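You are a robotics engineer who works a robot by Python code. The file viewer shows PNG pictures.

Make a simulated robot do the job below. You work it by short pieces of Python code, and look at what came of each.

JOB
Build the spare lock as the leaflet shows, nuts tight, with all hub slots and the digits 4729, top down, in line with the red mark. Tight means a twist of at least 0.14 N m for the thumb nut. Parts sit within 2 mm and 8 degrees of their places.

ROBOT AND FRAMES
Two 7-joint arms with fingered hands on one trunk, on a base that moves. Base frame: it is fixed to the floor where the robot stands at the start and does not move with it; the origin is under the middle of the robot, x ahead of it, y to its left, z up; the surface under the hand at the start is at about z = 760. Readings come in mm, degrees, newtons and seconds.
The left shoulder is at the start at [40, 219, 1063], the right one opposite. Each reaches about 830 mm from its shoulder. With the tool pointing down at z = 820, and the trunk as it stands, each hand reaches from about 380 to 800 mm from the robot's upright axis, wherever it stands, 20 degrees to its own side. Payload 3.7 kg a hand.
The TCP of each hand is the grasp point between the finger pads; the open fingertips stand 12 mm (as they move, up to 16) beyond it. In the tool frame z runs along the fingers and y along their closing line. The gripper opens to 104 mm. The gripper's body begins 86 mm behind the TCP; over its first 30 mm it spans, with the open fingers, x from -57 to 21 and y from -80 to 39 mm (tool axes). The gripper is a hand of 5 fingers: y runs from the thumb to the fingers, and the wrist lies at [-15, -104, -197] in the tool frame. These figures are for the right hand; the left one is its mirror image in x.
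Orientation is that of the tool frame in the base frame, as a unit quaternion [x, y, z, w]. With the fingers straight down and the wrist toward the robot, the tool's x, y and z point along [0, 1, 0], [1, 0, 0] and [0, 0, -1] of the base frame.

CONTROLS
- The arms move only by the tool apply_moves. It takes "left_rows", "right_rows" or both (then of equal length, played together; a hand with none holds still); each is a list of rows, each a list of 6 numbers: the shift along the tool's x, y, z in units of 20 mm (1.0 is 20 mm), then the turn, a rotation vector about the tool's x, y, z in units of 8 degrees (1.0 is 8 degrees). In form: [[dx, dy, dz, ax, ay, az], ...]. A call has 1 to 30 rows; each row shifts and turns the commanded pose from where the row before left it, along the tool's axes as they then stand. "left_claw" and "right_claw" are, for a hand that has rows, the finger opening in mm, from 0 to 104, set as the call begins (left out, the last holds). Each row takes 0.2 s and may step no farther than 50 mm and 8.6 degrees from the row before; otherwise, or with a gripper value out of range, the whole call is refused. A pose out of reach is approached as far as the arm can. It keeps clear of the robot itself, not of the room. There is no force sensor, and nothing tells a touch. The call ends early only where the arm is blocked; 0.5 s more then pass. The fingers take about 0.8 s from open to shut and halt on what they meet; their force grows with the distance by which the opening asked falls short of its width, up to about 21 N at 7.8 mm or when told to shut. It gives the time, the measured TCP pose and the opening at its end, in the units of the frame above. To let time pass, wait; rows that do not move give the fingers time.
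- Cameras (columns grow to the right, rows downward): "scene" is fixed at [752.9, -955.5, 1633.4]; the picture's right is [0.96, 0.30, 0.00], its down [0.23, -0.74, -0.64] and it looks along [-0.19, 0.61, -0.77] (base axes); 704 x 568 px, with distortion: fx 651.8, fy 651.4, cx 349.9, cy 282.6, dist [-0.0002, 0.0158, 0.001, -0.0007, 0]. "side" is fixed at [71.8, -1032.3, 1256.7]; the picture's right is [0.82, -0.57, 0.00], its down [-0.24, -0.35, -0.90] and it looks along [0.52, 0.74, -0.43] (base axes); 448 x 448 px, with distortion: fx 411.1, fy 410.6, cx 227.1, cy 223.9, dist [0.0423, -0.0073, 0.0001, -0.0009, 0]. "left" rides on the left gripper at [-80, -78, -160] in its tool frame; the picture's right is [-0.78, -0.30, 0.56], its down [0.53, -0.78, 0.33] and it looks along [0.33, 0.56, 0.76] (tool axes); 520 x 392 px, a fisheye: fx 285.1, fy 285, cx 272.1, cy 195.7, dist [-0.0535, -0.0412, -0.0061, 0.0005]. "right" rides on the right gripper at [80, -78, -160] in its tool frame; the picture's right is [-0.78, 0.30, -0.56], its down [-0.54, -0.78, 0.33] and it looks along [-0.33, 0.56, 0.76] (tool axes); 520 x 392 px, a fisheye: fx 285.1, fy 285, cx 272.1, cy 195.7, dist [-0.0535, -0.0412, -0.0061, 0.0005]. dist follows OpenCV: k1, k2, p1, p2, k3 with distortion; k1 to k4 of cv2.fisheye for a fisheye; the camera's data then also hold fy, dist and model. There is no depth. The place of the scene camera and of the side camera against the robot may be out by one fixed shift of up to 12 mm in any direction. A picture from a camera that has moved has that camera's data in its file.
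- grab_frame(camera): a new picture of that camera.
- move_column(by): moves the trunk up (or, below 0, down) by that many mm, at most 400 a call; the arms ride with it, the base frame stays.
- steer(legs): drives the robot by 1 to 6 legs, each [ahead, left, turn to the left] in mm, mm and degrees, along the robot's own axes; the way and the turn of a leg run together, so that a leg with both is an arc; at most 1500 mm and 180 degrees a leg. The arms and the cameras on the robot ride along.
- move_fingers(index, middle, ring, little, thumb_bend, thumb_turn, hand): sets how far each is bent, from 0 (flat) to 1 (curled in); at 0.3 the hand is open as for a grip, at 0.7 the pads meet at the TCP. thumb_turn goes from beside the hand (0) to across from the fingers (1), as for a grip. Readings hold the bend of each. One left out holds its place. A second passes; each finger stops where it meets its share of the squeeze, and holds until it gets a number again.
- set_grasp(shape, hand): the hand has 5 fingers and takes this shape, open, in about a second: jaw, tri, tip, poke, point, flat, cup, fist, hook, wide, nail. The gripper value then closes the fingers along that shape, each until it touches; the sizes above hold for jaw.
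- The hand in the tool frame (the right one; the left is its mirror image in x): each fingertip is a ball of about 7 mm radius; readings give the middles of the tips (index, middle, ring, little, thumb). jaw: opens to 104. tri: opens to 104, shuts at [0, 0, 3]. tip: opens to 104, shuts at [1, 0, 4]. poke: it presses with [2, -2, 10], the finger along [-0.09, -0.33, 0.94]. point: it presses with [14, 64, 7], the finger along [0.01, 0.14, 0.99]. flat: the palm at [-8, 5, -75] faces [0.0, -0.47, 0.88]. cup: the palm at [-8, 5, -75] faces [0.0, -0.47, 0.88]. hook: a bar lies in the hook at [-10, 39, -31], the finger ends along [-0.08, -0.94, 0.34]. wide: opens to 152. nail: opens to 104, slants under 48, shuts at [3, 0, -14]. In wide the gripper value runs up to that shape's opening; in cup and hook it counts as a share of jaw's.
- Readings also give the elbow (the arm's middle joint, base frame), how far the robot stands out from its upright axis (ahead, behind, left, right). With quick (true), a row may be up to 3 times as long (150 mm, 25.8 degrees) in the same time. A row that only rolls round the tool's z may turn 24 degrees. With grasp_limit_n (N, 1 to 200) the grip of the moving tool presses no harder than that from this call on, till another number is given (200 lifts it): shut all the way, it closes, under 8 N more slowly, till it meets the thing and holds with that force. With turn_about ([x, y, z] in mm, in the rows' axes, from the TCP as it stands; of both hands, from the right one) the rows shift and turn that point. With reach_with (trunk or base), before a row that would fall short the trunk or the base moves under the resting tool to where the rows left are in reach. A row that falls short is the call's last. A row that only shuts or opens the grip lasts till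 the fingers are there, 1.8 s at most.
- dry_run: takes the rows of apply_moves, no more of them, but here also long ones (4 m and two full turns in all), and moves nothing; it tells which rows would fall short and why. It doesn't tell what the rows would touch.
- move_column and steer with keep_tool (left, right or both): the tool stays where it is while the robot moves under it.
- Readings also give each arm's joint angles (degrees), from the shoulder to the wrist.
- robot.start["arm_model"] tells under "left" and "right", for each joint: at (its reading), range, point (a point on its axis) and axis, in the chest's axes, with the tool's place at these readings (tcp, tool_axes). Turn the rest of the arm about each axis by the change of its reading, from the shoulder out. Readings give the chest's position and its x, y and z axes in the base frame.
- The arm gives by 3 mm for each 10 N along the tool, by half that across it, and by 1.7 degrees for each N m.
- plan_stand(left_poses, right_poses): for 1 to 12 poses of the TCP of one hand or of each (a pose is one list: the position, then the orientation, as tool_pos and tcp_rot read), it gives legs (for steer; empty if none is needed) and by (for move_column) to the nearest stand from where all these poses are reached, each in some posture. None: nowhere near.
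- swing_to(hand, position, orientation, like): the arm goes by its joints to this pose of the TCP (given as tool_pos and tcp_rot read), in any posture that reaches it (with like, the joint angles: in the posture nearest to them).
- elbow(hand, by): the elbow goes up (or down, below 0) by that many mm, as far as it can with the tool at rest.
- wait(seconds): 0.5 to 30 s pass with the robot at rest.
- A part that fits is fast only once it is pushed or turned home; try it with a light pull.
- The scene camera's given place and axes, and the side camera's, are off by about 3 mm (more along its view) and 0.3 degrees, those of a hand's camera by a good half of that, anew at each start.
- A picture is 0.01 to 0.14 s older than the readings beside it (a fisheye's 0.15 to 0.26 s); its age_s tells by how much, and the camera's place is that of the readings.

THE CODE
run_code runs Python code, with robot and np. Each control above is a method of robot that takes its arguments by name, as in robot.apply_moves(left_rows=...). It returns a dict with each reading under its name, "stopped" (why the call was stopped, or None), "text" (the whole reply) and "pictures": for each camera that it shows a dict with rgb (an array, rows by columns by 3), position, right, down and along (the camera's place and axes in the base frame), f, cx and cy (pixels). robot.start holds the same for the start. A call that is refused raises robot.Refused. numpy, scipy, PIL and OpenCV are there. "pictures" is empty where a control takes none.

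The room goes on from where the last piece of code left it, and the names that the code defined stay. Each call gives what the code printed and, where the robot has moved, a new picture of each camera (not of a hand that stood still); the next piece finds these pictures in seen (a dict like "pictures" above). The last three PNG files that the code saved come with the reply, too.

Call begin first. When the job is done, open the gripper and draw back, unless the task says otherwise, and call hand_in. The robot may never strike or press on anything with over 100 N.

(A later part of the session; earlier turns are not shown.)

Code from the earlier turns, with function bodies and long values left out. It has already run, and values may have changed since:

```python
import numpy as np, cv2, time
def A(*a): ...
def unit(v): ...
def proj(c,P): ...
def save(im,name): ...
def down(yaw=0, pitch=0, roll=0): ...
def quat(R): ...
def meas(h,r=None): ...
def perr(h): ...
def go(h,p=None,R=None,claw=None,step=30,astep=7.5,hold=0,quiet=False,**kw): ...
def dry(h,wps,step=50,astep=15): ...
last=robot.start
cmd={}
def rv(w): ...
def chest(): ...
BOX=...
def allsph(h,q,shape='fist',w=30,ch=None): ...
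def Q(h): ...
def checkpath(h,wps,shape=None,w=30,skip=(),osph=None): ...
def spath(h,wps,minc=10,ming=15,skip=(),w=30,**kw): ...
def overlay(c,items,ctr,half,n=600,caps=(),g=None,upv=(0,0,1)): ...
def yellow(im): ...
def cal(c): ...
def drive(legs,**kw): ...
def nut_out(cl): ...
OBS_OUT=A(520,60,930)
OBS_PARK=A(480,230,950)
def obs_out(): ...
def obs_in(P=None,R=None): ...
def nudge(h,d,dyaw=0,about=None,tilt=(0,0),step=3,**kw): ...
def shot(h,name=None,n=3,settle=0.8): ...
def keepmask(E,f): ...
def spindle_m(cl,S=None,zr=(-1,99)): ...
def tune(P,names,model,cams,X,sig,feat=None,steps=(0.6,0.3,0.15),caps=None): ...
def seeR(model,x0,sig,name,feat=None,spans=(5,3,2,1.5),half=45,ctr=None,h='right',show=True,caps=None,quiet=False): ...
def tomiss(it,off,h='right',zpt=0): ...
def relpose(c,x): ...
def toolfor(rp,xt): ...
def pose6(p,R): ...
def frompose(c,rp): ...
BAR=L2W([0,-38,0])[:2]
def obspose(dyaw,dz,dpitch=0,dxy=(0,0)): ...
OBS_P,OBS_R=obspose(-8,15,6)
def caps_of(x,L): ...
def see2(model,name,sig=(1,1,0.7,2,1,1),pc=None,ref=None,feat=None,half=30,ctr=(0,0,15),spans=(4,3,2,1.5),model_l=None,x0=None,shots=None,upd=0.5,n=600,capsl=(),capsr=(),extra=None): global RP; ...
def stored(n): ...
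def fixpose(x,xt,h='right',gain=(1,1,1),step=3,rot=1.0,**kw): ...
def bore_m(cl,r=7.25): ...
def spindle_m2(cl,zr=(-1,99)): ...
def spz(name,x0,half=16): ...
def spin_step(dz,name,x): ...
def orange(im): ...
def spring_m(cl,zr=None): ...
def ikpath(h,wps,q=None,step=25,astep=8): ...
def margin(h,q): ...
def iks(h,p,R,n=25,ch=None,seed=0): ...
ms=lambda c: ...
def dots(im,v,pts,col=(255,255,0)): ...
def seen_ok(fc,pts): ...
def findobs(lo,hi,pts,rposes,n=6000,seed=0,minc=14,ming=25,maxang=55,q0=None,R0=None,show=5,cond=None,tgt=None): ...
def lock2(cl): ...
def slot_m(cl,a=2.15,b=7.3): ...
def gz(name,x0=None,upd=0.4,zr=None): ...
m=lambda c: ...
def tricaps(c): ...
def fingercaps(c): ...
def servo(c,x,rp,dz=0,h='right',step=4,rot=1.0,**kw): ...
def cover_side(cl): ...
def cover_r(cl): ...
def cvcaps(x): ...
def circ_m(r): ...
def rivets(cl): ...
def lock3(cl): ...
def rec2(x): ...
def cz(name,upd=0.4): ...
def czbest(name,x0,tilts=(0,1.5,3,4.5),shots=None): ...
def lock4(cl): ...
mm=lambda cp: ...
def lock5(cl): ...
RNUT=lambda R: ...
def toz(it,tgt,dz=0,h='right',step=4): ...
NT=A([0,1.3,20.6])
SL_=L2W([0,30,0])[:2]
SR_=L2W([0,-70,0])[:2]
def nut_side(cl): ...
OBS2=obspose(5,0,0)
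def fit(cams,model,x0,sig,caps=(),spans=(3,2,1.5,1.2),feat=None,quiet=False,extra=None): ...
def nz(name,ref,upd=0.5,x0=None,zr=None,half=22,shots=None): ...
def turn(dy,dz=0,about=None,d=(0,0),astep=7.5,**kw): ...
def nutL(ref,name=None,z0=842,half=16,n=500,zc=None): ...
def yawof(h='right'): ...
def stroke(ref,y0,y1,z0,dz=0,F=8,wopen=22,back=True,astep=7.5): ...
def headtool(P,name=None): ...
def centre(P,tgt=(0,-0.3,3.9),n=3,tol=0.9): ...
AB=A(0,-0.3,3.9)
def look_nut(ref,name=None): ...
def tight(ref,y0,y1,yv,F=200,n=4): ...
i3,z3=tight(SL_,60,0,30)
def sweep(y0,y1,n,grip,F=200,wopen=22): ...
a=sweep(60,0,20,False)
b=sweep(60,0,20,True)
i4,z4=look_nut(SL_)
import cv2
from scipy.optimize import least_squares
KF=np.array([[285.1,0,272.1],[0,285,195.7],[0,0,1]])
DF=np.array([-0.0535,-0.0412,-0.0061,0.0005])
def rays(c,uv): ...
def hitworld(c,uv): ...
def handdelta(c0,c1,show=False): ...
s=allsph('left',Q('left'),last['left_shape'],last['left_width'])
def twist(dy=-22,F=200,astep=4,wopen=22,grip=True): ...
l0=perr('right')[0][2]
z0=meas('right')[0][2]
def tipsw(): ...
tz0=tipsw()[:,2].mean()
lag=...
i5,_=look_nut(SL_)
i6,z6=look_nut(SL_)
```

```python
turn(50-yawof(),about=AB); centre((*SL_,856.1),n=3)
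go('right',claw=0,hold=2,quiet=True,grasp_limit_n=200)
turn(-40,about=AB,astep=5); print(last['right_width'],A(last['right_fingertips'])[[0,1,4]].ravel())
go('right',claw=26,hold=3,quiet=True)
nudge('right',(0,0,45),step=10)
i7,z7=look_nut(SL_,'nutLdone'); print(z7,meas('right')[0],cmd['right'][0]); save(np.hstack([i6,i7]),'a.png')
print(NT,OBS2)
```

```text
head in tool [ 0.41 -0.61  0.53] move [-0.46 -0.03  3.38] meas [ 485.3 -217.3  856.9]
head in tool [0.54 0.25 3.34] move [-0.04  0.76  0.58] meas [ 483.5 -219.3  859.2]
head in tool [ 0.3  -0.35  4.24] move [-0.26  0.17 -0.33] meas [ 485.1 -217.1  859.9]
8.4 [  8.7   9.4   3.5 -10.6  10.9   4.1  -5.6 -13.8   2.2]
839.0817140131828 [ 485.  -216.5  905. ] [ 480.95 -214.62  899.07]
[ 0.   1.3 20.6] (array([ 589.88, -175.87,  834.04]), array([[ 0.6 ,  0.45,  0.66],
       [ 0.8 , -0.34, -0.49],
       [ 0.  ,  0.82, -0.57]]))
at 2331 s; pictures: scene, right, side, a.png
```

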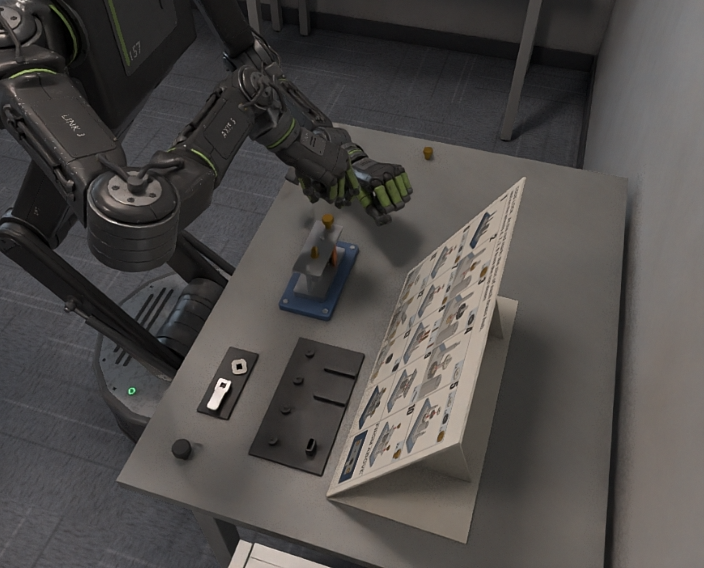

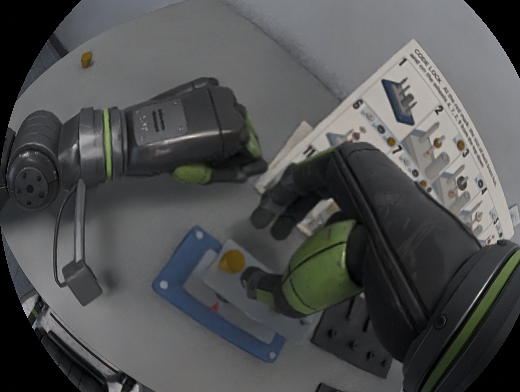

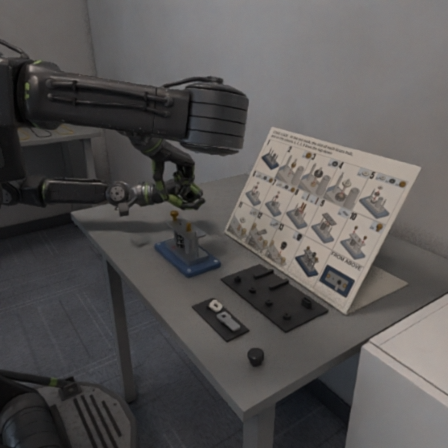

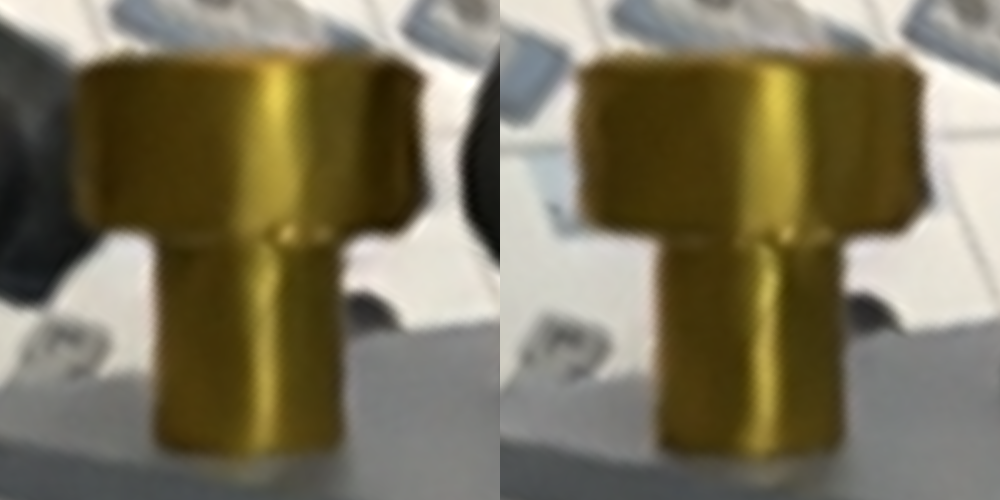

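```python
N1=A(590.5,103,760)
for yw in (20,30,40,45,50,55,60,70):
    R=down(yw); S=iks('right',N1+A(0,0,20.6),R,n=12)
    print(yw,len(S),(margin('right',S[0]),S[0]) if S else '')
print(OBS_P,OBS_OUT,OBS_PARK,cmd['left'][0])
print(dry('right',[((485,-216,930),down(45)),((590,103,860),None),((590,103,778),None)]))
```

```text
20 0 
30 0 
40 0 
45 0 
50 0 
55 0 
60 0 
70 0 
[ 585.55 -192.18  834.04] [520.  60. 930.] [480. 230. 950.] [ 589.88 -175.87  834.04]
right hand would fall short: row 12 (row 12: the arm would meet the robot's body; short by 28.0 mm and 0.0 degrees; the last pose is in reach with the trunk moved by -150.0 mm; with reach_with the robot looks for a place from which the rows are in reach)
right fingertips at the last pose, as now bent (base frame): [[601.0, 120.0, 777.0], [614.0, 108.0, 777.0], [606.0, 78.0, 838.0], [613.0, 69.0, 844.0], [579.0, 84.0, 779.0]]
at 2331 s; pictures: scene, side
```

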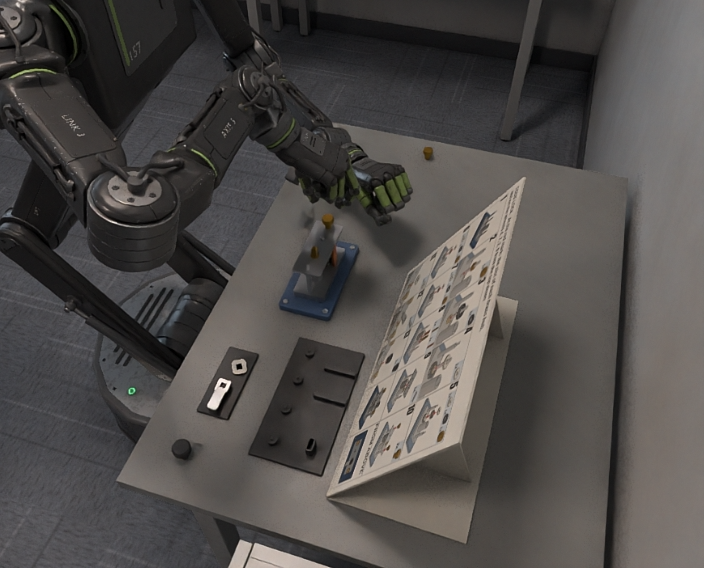

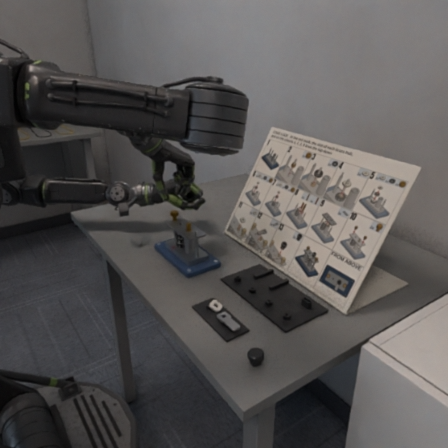

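```python
print(checkpath('right',[((470,-260,950),None)],skip=('lock',)))
go('right',(470,-260,950),quiet=True)
obs_out()
print(meas('left')[0],last['chest position'])
for yw in (35,45,55):
    r=robot.plan_stand(right_poses=[[590.5,103,778,*quat(down(yw))],[590.5,103,850,*quat(down(yw))]]); print(yw,r.get('legs'),r.get('by'),r['text'][:200])
```

```text
clear 124 blue, gap 53; every row is in reach
[484.4 228.5 948.8] [85.0, -148.3, 1182.4]
35 [[75.0, 75.0, 0.0]] -100.0 legs: [[75.0, 75.0, 0.0]]
by: -100.0
45 [[75.0, 75.0, 0.0]] -100.0 legs: [[75.0, 75.0, 0.0]]
by: -100.0
55 [[75.0, 75.0, 0.0]] -100.0 legs: [[75.0, 75.0, 0.0]]
by: -100.0
at 2337 s; pictures: scene, right, left, side
```

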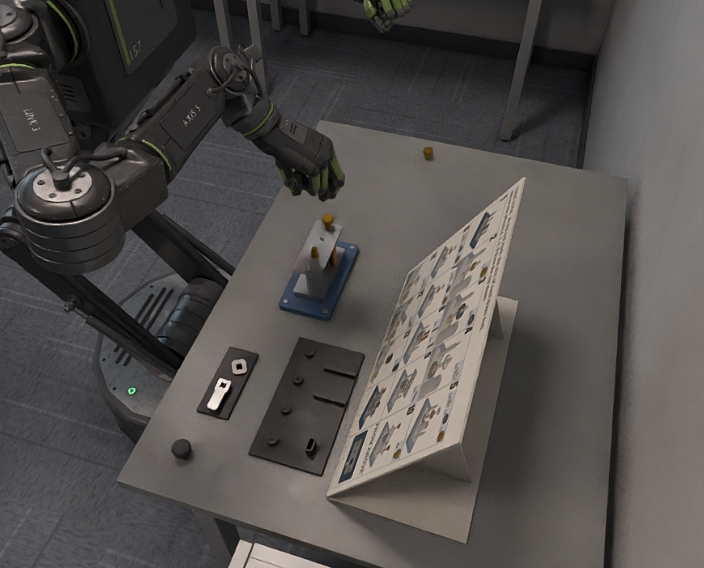

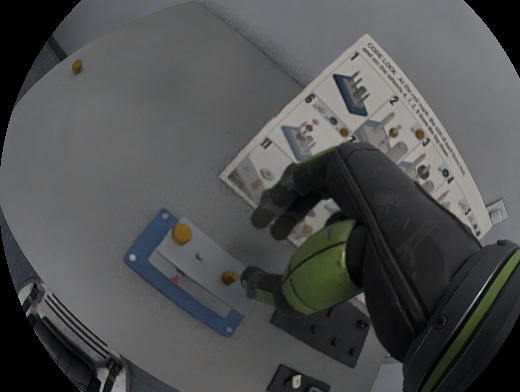

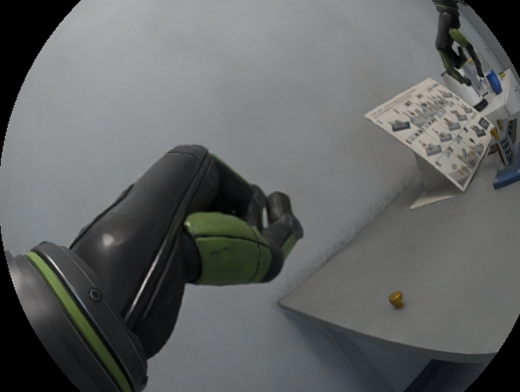

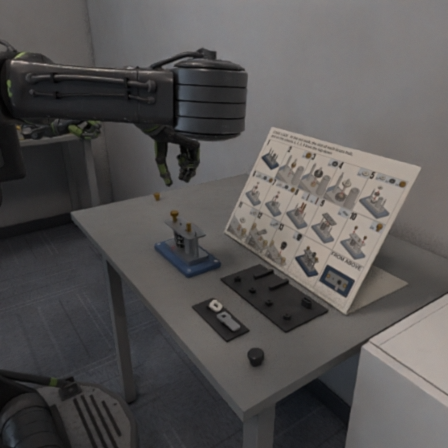

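```python
t,Rc=chest()
for d in [(0,0,-60),(0,0,-100),(0,0,-150),(0,100,0),(0,150,0),(0,100,-60)]:
    o=[]
    for yw in (30,45,55):
        S=iks('right',N1+A(0,0,20.6),down(yw),n=6,ch=(A(t)+d,Rc)); o.append((yw,round(margin('right',S[0])),np.round(S[0]).astype(int).tolist()) if S else None)
    print(d,o)
print(BOX)
```

```text
(0, 0, -60) [None, (45, 3, [74, -20, -98, 47, 61, -45, 33]), (55, 3, [76, -20, -101, 44, 76, -40, 15])]
(0, 0, -100) [None, (45, 4, [79, -19, -97, 51, 64, -48, 35]), (55, 5, [80, -18, -97, 49, 75, -44, 18])]
(0, 0, -150) [None, (45, 6, [84, -17, -93, 55, 66, -53, 34]), (55, 6, [84, -17, -93, 52, 76, -50, 19])]
(0, 100, 0) [(30, 19, [71, -4, -104, 67, 42, -49, 63]), (45, 20, [74, -3, -108, 65, 55, -37, 44]), (55, 20, [77, -3, -112, 63, 71, -30, 26])]
(0, 150, 0) [(30, 28, [72, 5, -105, 76, 40, -49, 65]), (45, 29, [75, 6, -109, 74, 52, -36, 46]), (55, 28, [79, 5, -115, 72, 68, -28, 29])]
(0, 100, -60) [(30, 21, [77, -2, -100, 74, 47, -55, 62]), (45, 23, [79, 0, -103, 73, 58, -44, 43]), (55, 23, [81, 0, -105, 70, 70, -38, 26])]
{'table': ([335, -705, 600], [1000, 165, 762]), 'wall': ([1011, -3000, 0], [1100, 3000, 3000]), 'cab': ([535, -1400, 0], [1000, -728, 795]), 'kettle': ([690, -1120, 790], [960, -860, 1070]), 'lock': ([455, -330, 760], [512, -203, 858]), 'blue': ([437, -353, 760], [530, -180, 776]), 'tray': ([485, -605, 760], [600, -397, 780]), 'tray2': ([390, -565, 760], [440, -445, 782]), 'strut': ([690, -560, 760], [785, -295, 860]), 'strutfoot': ([690, -560, 760], [803, -295, 790]), 'nut1': ([np.float64(580.4672776733687), np.float64(93.14003108850773), 760], [np.float64(600.4672776733687), np.float64(113.14003108850773), 783]), 'knob': ([388, -647, 760], [415, -620, 785]), 'holder': ([566, -585, 760], [582, -563, 781])}
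at 2337 s; pictures: none, as the robot has not moved
```

```python
drive([[0,120,0]])
print(meas('right')[0],meas('left')[0])
spath('right',[((520,-40,930),down(40)),((590,103,860),down(42))],skip=('nut1',),w=32,claw=32)
x,it,c=seeR(nut_out,A([590.5,103,760,0,0,0]),(5,5,1.5,0.1,0.3,0.3),'n1a',feat=yellow,spans=(8,5,3,2),half=30,ctr=(0,0,12))
```

```text
robot [ 83.3 -34.1  -0.3] chest [84.9, -30.4, 1182.7]
[ 474.3 -139.7  956. ] [484.4 347.2 948.7]
clear 86 table, gap 203; every row is in reach
right at [591.2 102.6 857.4] err [ 1.2 -0.4 -2.6] [-0.56 -0.13 -0.05] w 32.4 t 2343.7
fit [590.83 104.41 757.79   0.    -0.    -0.07] sd [0.65 0.15 1.27 0.1  0.3  0.3 ] res 0.57 n [36]
  in tool [ 2.54  0.64 99.92] [-41.88  -0.33   0.48] meas [591.2 102.6 857.2] w 32.4
at 2345 s; pictures: scene, right, left, side, a.png
```

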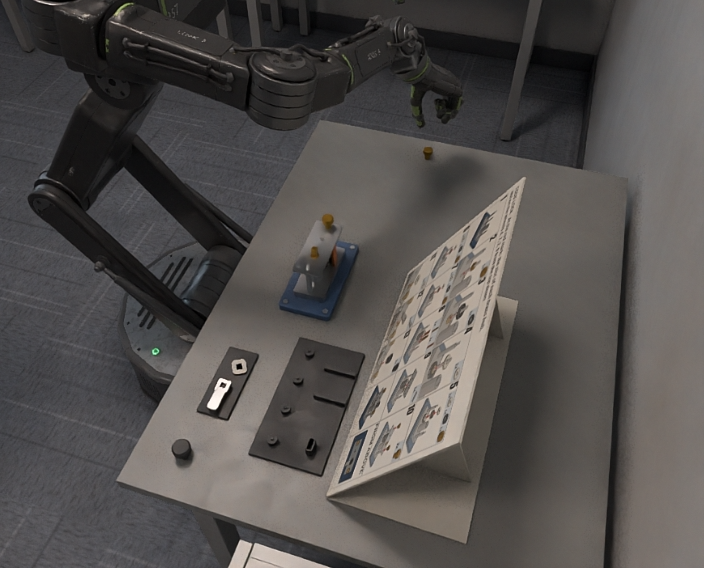

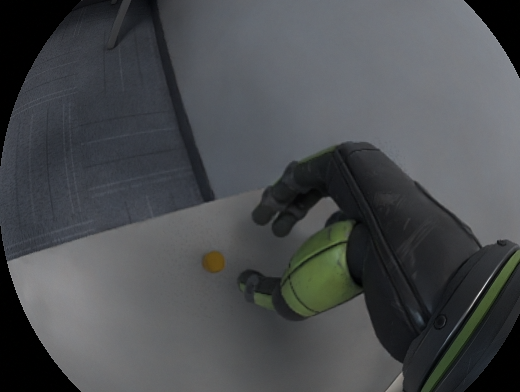

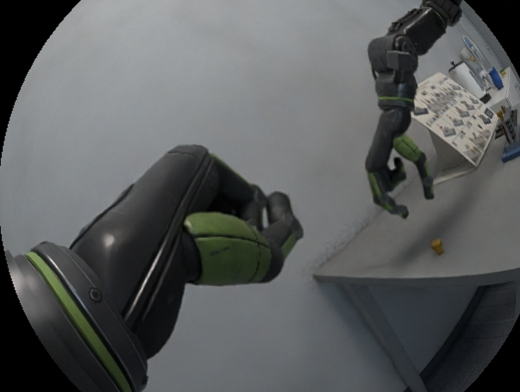

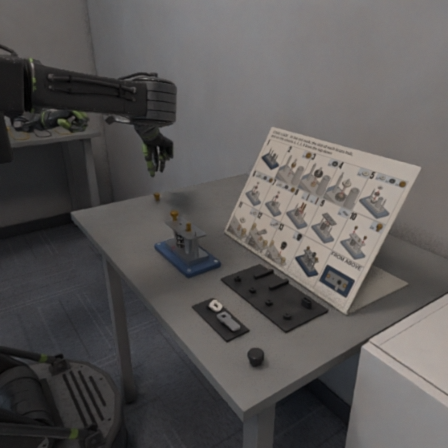

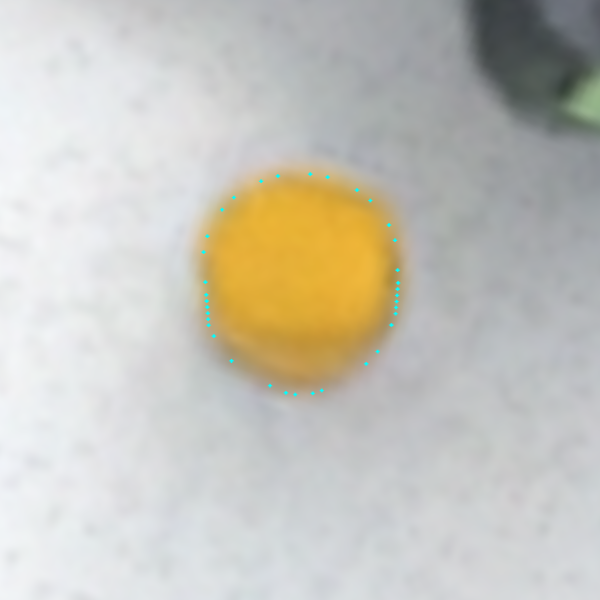

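```python
x,it,c=seeR(nut_out,A([590.5,103,760,0,0,0]),(5,5,0.3,0.1,0.3,0.3),None,feat=yellow,spans=(5,3,2),half=30,ctr=(0,0,12))
toz(it,(0,1.3,48),step=15)
x,it,c=seeR(nut_out,A([x[0],x[1],760,0,0,0]),(5,5,0.3,0.1,0.3,0.3),'n1b',feat=yellow,spans=(5,3,2),half=30,ctr=(0,0,12))
```

```text
fit [589.66 104.44 759.9    0.     0.01  -0.06] sd [0.25 0.16 0.3  0.1  0.3  0.3 ] res 0.71 n [36]
  in tool [ 3.3  -0.26 97.87] [-41.88  -0.32   0.5 ] meas [591.2 102.7 857.3] w 32.4
fit [589.05 104.5  759.84  -0.    -0.01  -0.1 ] sd [0.26 0.13 0.3  0.1  0.29 0.3 ] res 0.72 n [40]
  in tool [ 0.71  1.43 47.98] [-41.87  -0.28   0.38] meas [588.6 102.6 807.4] w 32.4
at 2347 s; pictures: scene, right, side, a.png
```

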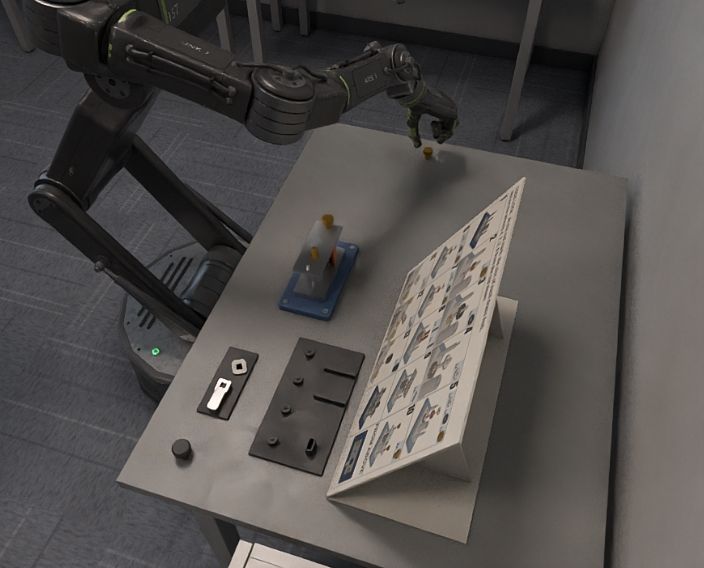

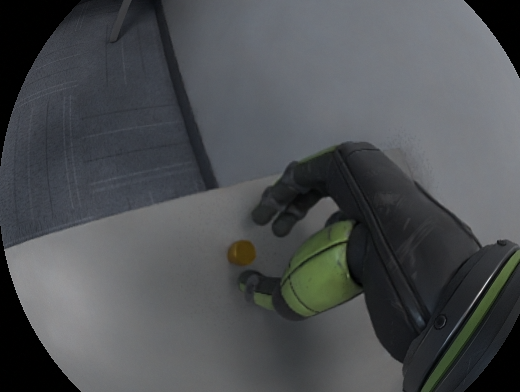

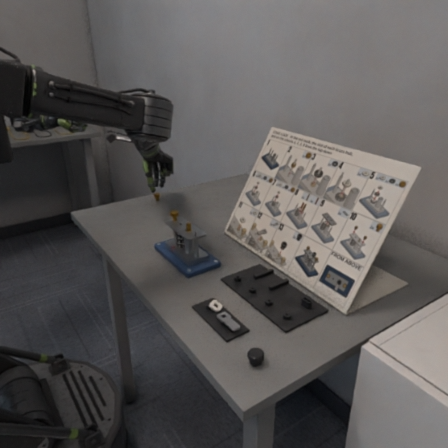

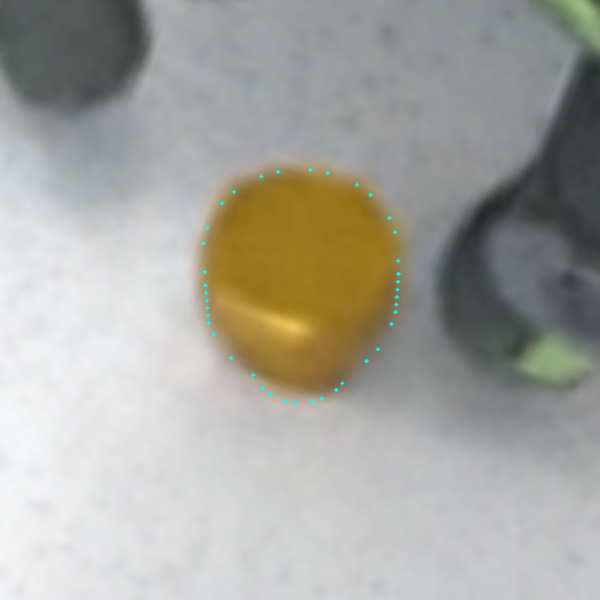

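```python
toz(it,NT,step=8)
x,it,c=seeR(nut_out,A([x[0],x[1],760,0,0,0]),(5,5,0.3,0.1,0.3,0.3),'n1c',feat=yellow,spans=(5,3,2),half=30,ctr=(0,0,12))
ia=overlay(c,[(nut_out,x)],x[:3]+A(0,0,12),30,600,caps=fingercaps(c))
cl=cal(shot('left','n1cl')); ib=overlay(cl,[(nut_side,x)],x[:3]+A(0,0,12),40,600)
save(np.hstack([ia,ib]),'a.png')
```

```text
fit [589.92 103.87 759.76   0.     0.08  -0.12] sd [0.24 0.12 0.29 0.1  0.28 0.29] res 0.76 n [42]
  in tool [-0.27  2.89 21.5 ] [-41.83  -0.44   0.44] meas [587.4 101.3 780.8] w 32.4
at 2350 s; pictures: scene, right, side, a.png
```

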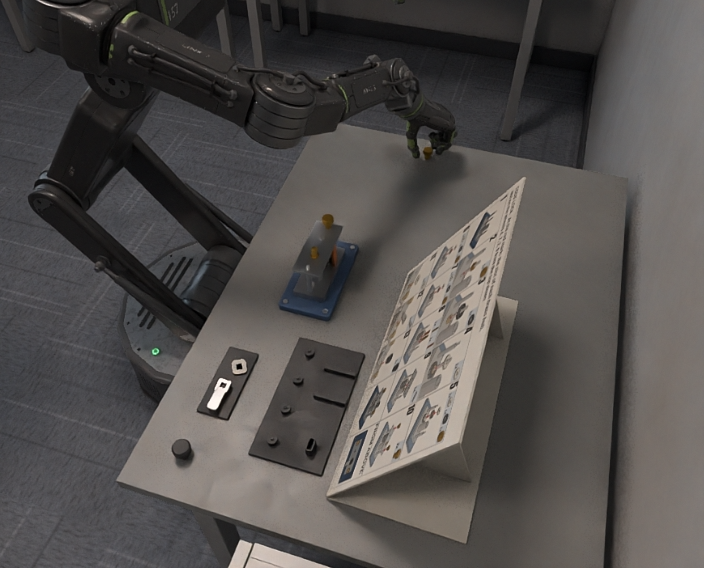

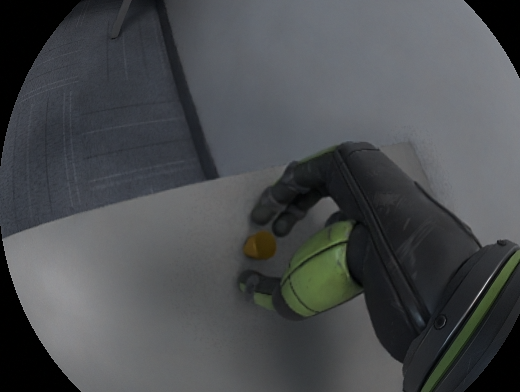

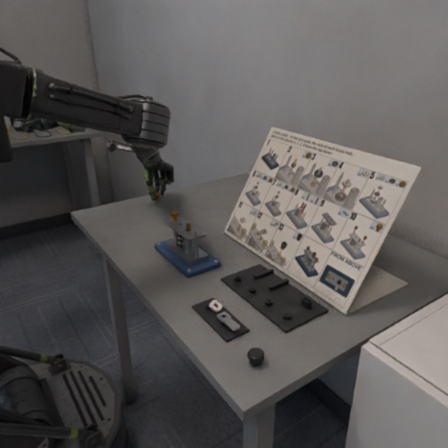

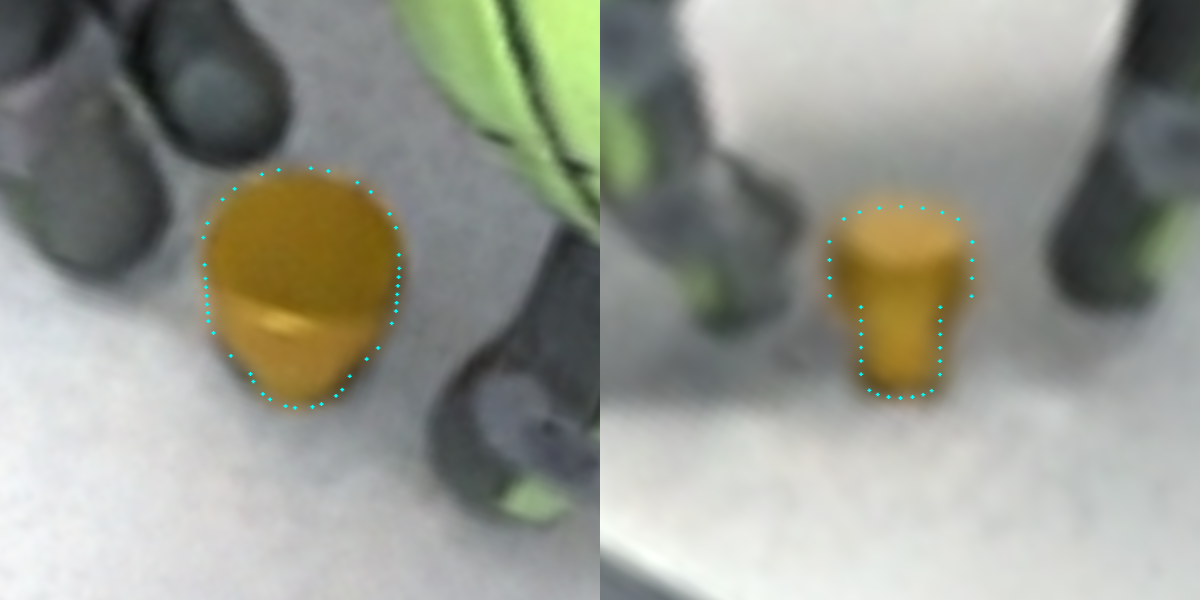

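```python
toz(it,(0,0.6,20.6),step=3)
x,it,c=seeR(nut_out,A([x[0],x[1],760,0,0,0]),(5,5,0.3,0.1,0.3,0.3),None,feat=yellow,spans=(5,3,2),half=30,ctr=(0,0,12))
if abs(it[0][0])<1.3 and abs(it[0][1]-0.6)<1.5 and abs(it[0][2]-20.6)<1.5:
    go('right',claw=20,hold=3,quiet=True,grasp_limit_n=8); go('right',claw=0,hold=3,quiet=True,grasp_limit_n=8)
    x,it,c=seeR(nut_out,A([x[0],x[1],760,0,0,0]),(3,3,0.3,0.1,2,2),'n1d',feat=yellow,spans=(4,3,2),half=30,ctr=(0,0,12))
    ia=overlay(c,[(nut_out,x)],x[:3]+A(0,0,12),30,600,caps=fingercaps(c))
    cl=cal(shot('left','n1dl')); ib=overlay(cl,[(nut_side,x)],x[:3]+A(0,0,12),40,600)
    save(np.hstack([ia,ib]),'a.png')
```

```text
fit [590.75 104.17 759.78   0.    -0.    -0.11] sd [0.23 0.11 0.29 0.1  0.28 0.29] res 0.77 n [42]
  in tool [-0.23  0.85 21.41] [-41.86  -0.34   0.45] meas [590.1 103.4 781.1] w 32.4
fit [591.94 104.67 760.02  -0.    -2.29   0.39] sd [0.29 0.26 0.3  0.1  0.88 1.17] res 0.44 n [16]
  in tool [-0.62  2.03 21.07] [-41.84   1.55  -0.92] meas [590.2 103.4 781. ] w 9.9
at 2356 s; pictures: scene, right, side, a.png
```

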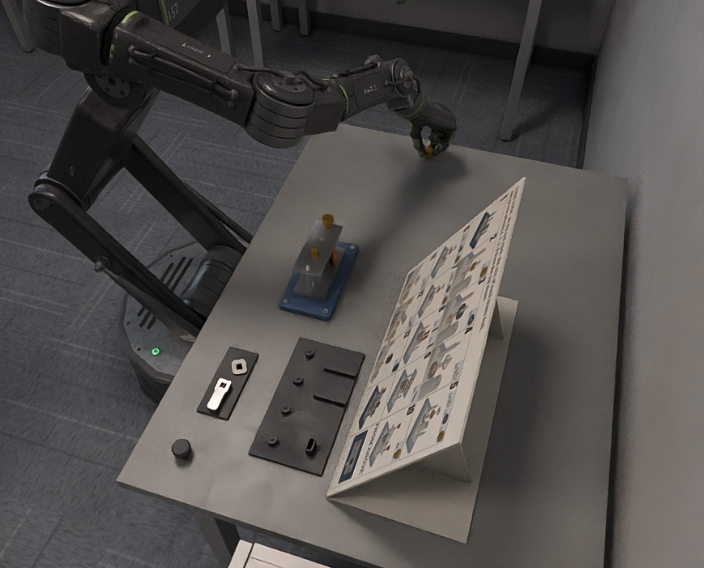

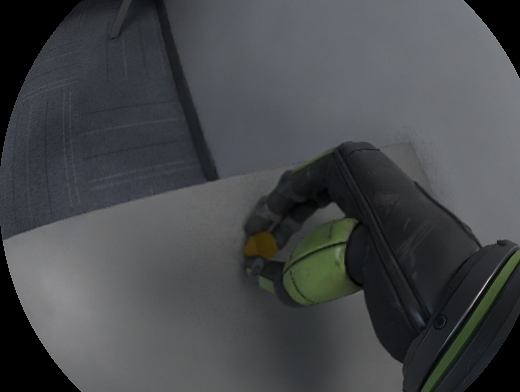

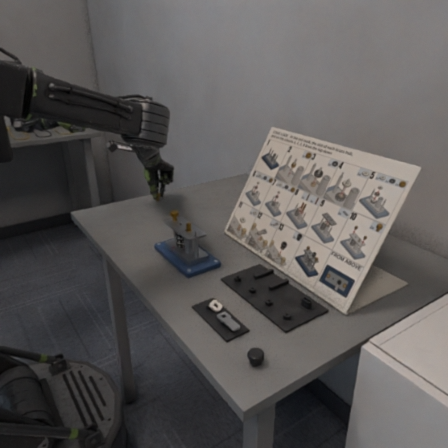

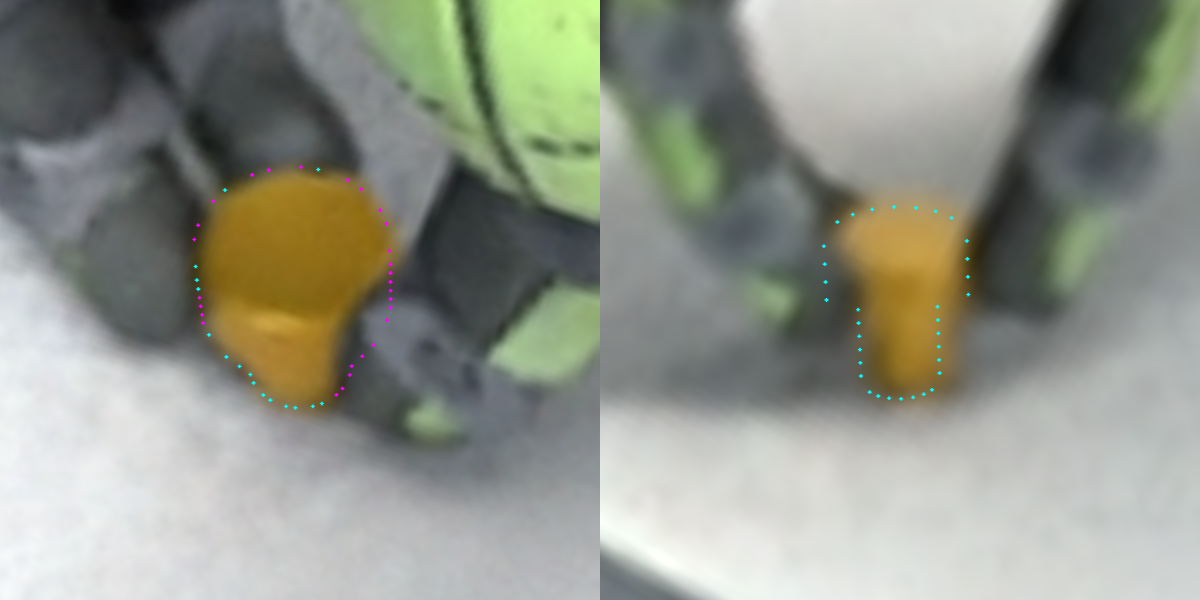

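```python
nudge('right',(0,0,40),step=8)
x,it,c=seeR(nut_out,frompose(c,relpose(c,x))+A(0,0,40,0,0,0),(2,2,0.8,0.1,2,2),'n1e',feat=yellow,spans=(4,3,2),half=30,ctr=(0,0,12))
RP=relpose(c,x)
del BOX['nut1']
spath('right',[((560,20,900),None),((480,-150,930),down(20))],w=10)
drive([[0,-116,0]])
print(meas('right')[0],meas('left')[0],last['right_width'])
```

```text
fit [591.35 104.68 799.81 360.    -3.34   0.28] sd [0.5  0.3  0.74 0.1  1.   1.22] res 0.39 n [19]
  in tool [-0.87  0.66 20.22] [-41.85   2.15  -1.78] meas [589.7 104.7 819.4] w 10.7
clear 61 table, gap 209; every row is in reach
right at [ 478.7 -150.8  930.1] err [-1.3 -0.8  0.1] [-0.38 -0.15 -0.21] w 10.6 t 2360.9
robot [  83.2 -152.6   -0.1] chest [83.8, -146.2, 1185.0]
[ 479.9 -268.9  929.2] [483.8 230.7 948.6] 9.4
at 2364 s; pictures: scene, right, left, side, a.png
```

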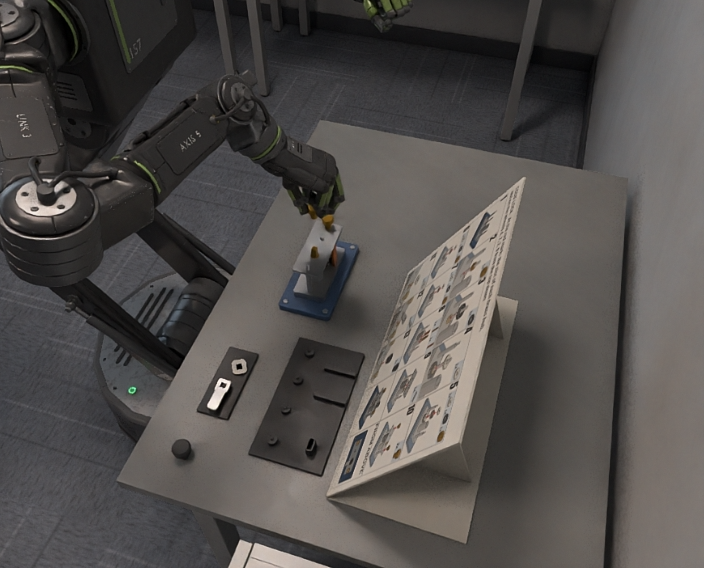

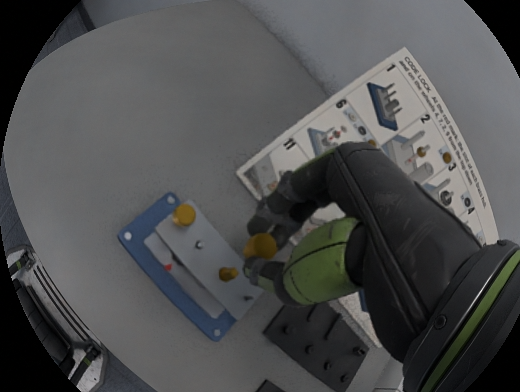

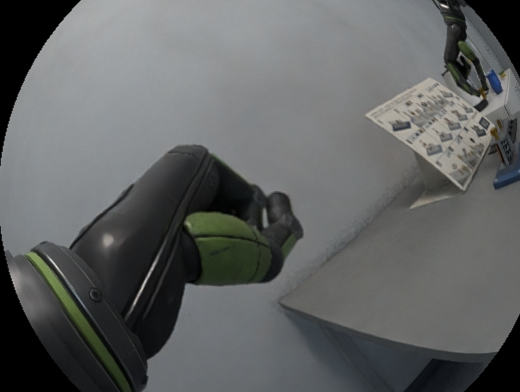

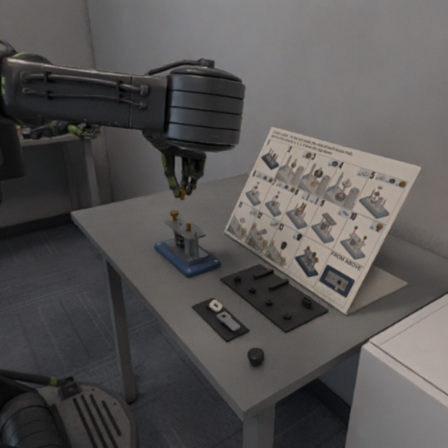

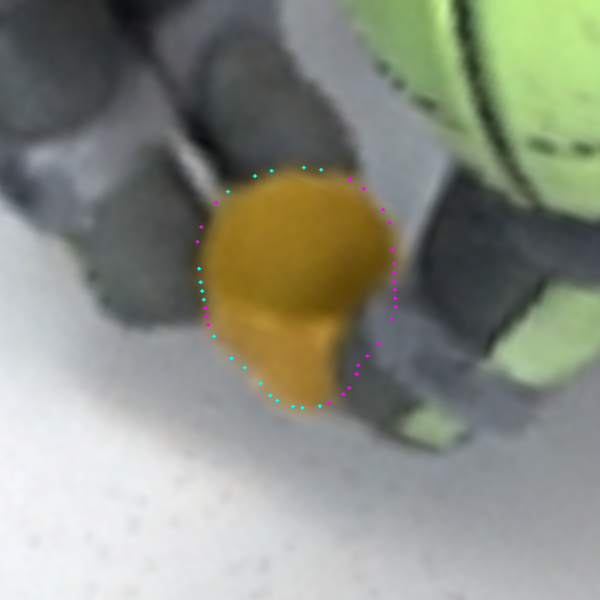

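```python
BOX['lock']=([455,-330,760],[512,-203,862])
qO=A([9.7,16.0,-39.0,92.1,44.3,3.1,-25.8])
pts=[A([*SR_,848]),A([*BAR[:2],860]),A([*SL_,840]),A(483,-285,800)]
rposes=[(A([*SR_,860]),down(y)) for y in (-55,-20,10,42)]+[(A([*BAR[:2],865]),down(y)) for y in (-30,0,45,90)]
out=findobs((335,-260,848),(440,-140,880),pts,rposes,n=5000,q0=qO,R0=OBS2[1],ming=20,maxang=50,show=10)
```

```text
{'view': 4406, 'hand lock': 404, 'hand table': 45, 'gap': 59, 'hand blue': 33} 53
[ 603. -226.  805.] [-42.52  49.29  -7.99] cam [ 432. -147.  857.] (np.float64(27.00579008644447), 'lock') 53 43 14 178
[ 594. -213.  823.] [-20.54  49.42 -27.46] cam [ 421. -145.  880.] (np.float64(26.433457883047986), 'lock') 55 40 19 185
[ 563. -167.  814.] [-30.28  51.91  -1.28] cam [ 373. -145.  852.] (np.float64(28.15199983712484), 'lock') 67 30 7 204
[ 581. -191.  803.] [-34.17  42.33  -3.68] cam [ 402. -154.  872.] (np.float64(25.42883960746409), 'lock') 57 25 13 184
[ 594. -207.  810.] [-37.89  48.38  -3.93] cam [ 414. -153.  862.] (np.float64(23.51517610994449), 'lock') 52 35 9 178
[ 608. -219.  846.] [-61.85  47.79  19.35] cam [ 427. -152.  872.] (np.float64(28.113339036506048), 'lock') 35 38 17 176
[ 598. -203.  852.] [-56.39  59.41  18.9 ] cam [ 410. -150.  849.] (np.float64(26.10237840494431), 'lock') 38 40 11 182
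[ 591. -186.  857.] [-61.59  42.83  29.06] cam [ 401. -146.  878.] (np.float64(33.84382590012232), 'lock') 36 29 23 192
[ 600. -217.  826.] [-23.84  52.94 -15.95] cam [ 415. -172.  869.] (np.float64(17.967340317561856), 'lock') 46 31 10 162
[ 583. -191.  828.] [-39.59  53.12   4.28] cam [ 394. -153.  858.] (np.float64(23.042373136032943), 'lock') 47 33 3 187
at 2364 s; pictures: none, as the robot has not moved
```

```python
spath('right',[((SR_[0],SR_[1],900),down(25))],w=10,skip=('lock',))
obs_in()
x=nz('n1f',SR_,upd=1.0)
```

```text
clear 112 blue, gap 318; every row is in reach
right at [ 481.5 -316.1  898.7] err [-1.54  0.9  -1.3 ] [-0.29  0.18  0.32] w 9.4 t 2365.1
regR [-1.06 -0.68  0.25] regL [-0.65  1.15 -1.67] meas [ 480.3 -318.   898.4] cmd [ 483.04 -317.    900.  ] w 9.4
  part [ -1.23  -0.71 879.45] az 343.2 tilt [-0.31  1.88] res 0.37 | tool [-0.09  0.14 19.44] [-42.     1.54   0.42]
at 2372 s; pictures: scene, right, left, side, a.png
```

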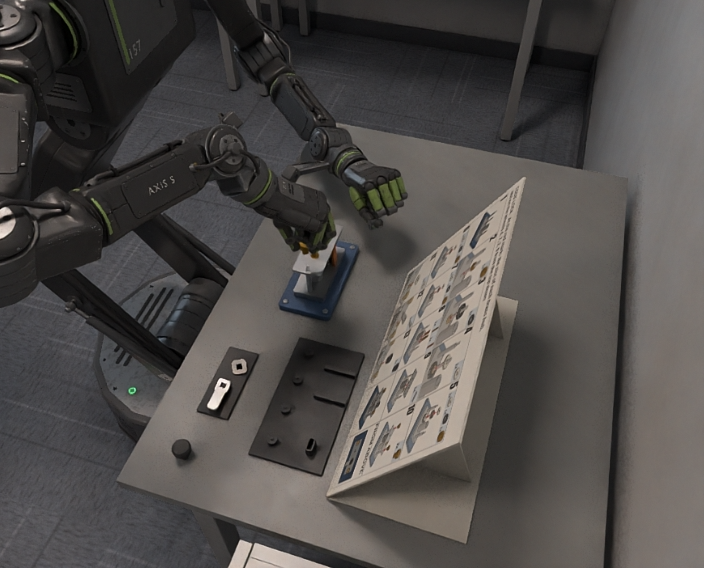

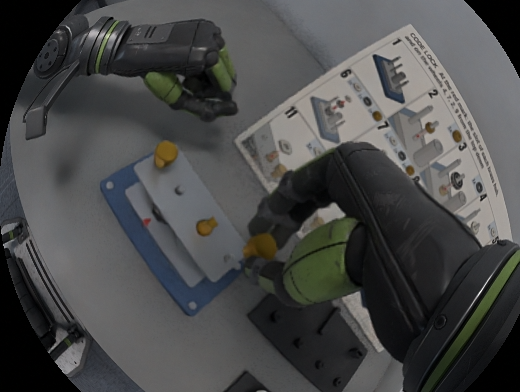

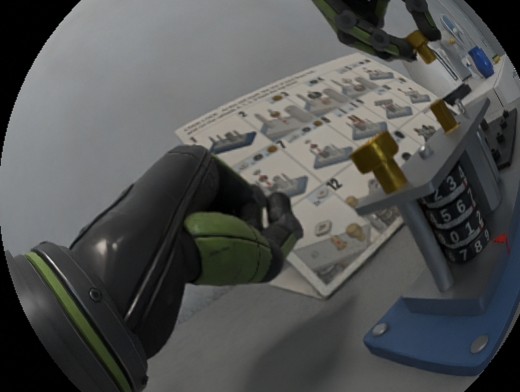

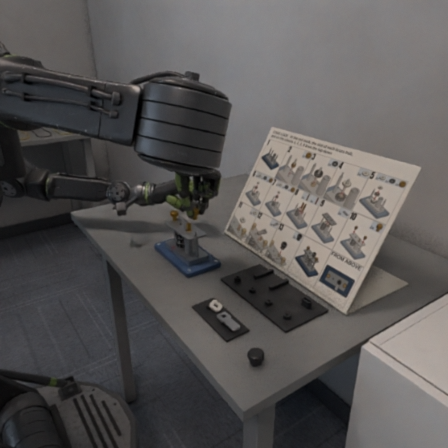

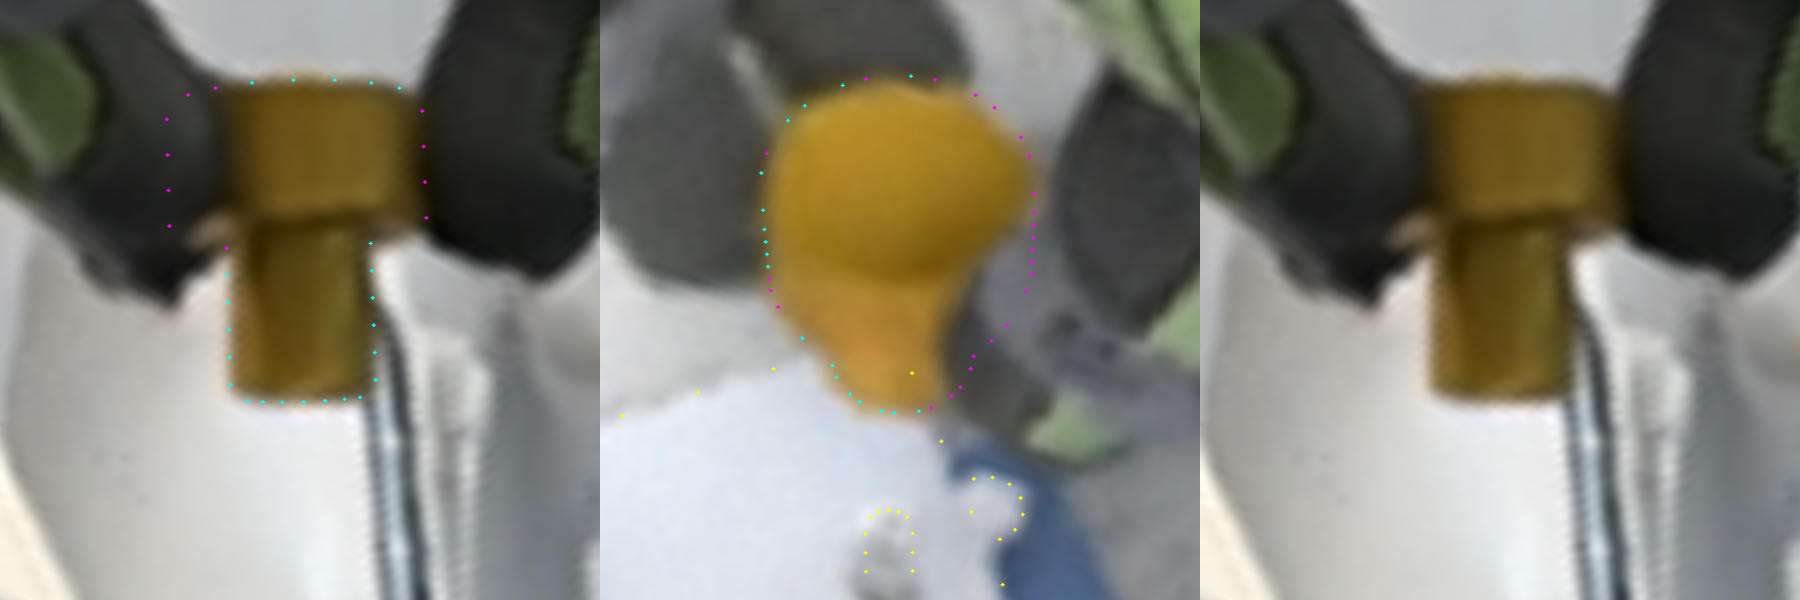

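```python
fixpose(x,[*SR_,862,x[3],0,0],step=8,rot=0.7)
x=nz('n1g',SR_)
fixpose(x,[*SR_,853,x[3],0,0],step=4,rot=0.5)
x=nz('n1h',SR_)
```

```text
regR [-0.04  0.2   0.7 ] regL [-0.8   1.21 -1.64] meas [ 482.4 -316.1  884.5] cmd [ 483.8  -316.36  882.58] w 9.0
  part [  0.23   0.72 863.14] az 343.0 tilt [-0.11  3.21] res 0.47 | tool [ 0.02 -0.05 20.1 ] [-42.17   3.87   1.78]
regR [-0.01 -0.18 -0.1 ] regL [-0.73  1.2  -1.65] meas [ 482.4 -318.8  871.8] cmd [ 483.02 -317.1   872.44] w 9.1
  part [  0.18  -1.48 853.02] az 343.0 tilt [-0.96  0.47] res 0.35 | tool [-0.37  0.04 19.79] [-42.19   3.14   0.36]
at 2377 s; pictures: scene, right, side, a.png
```

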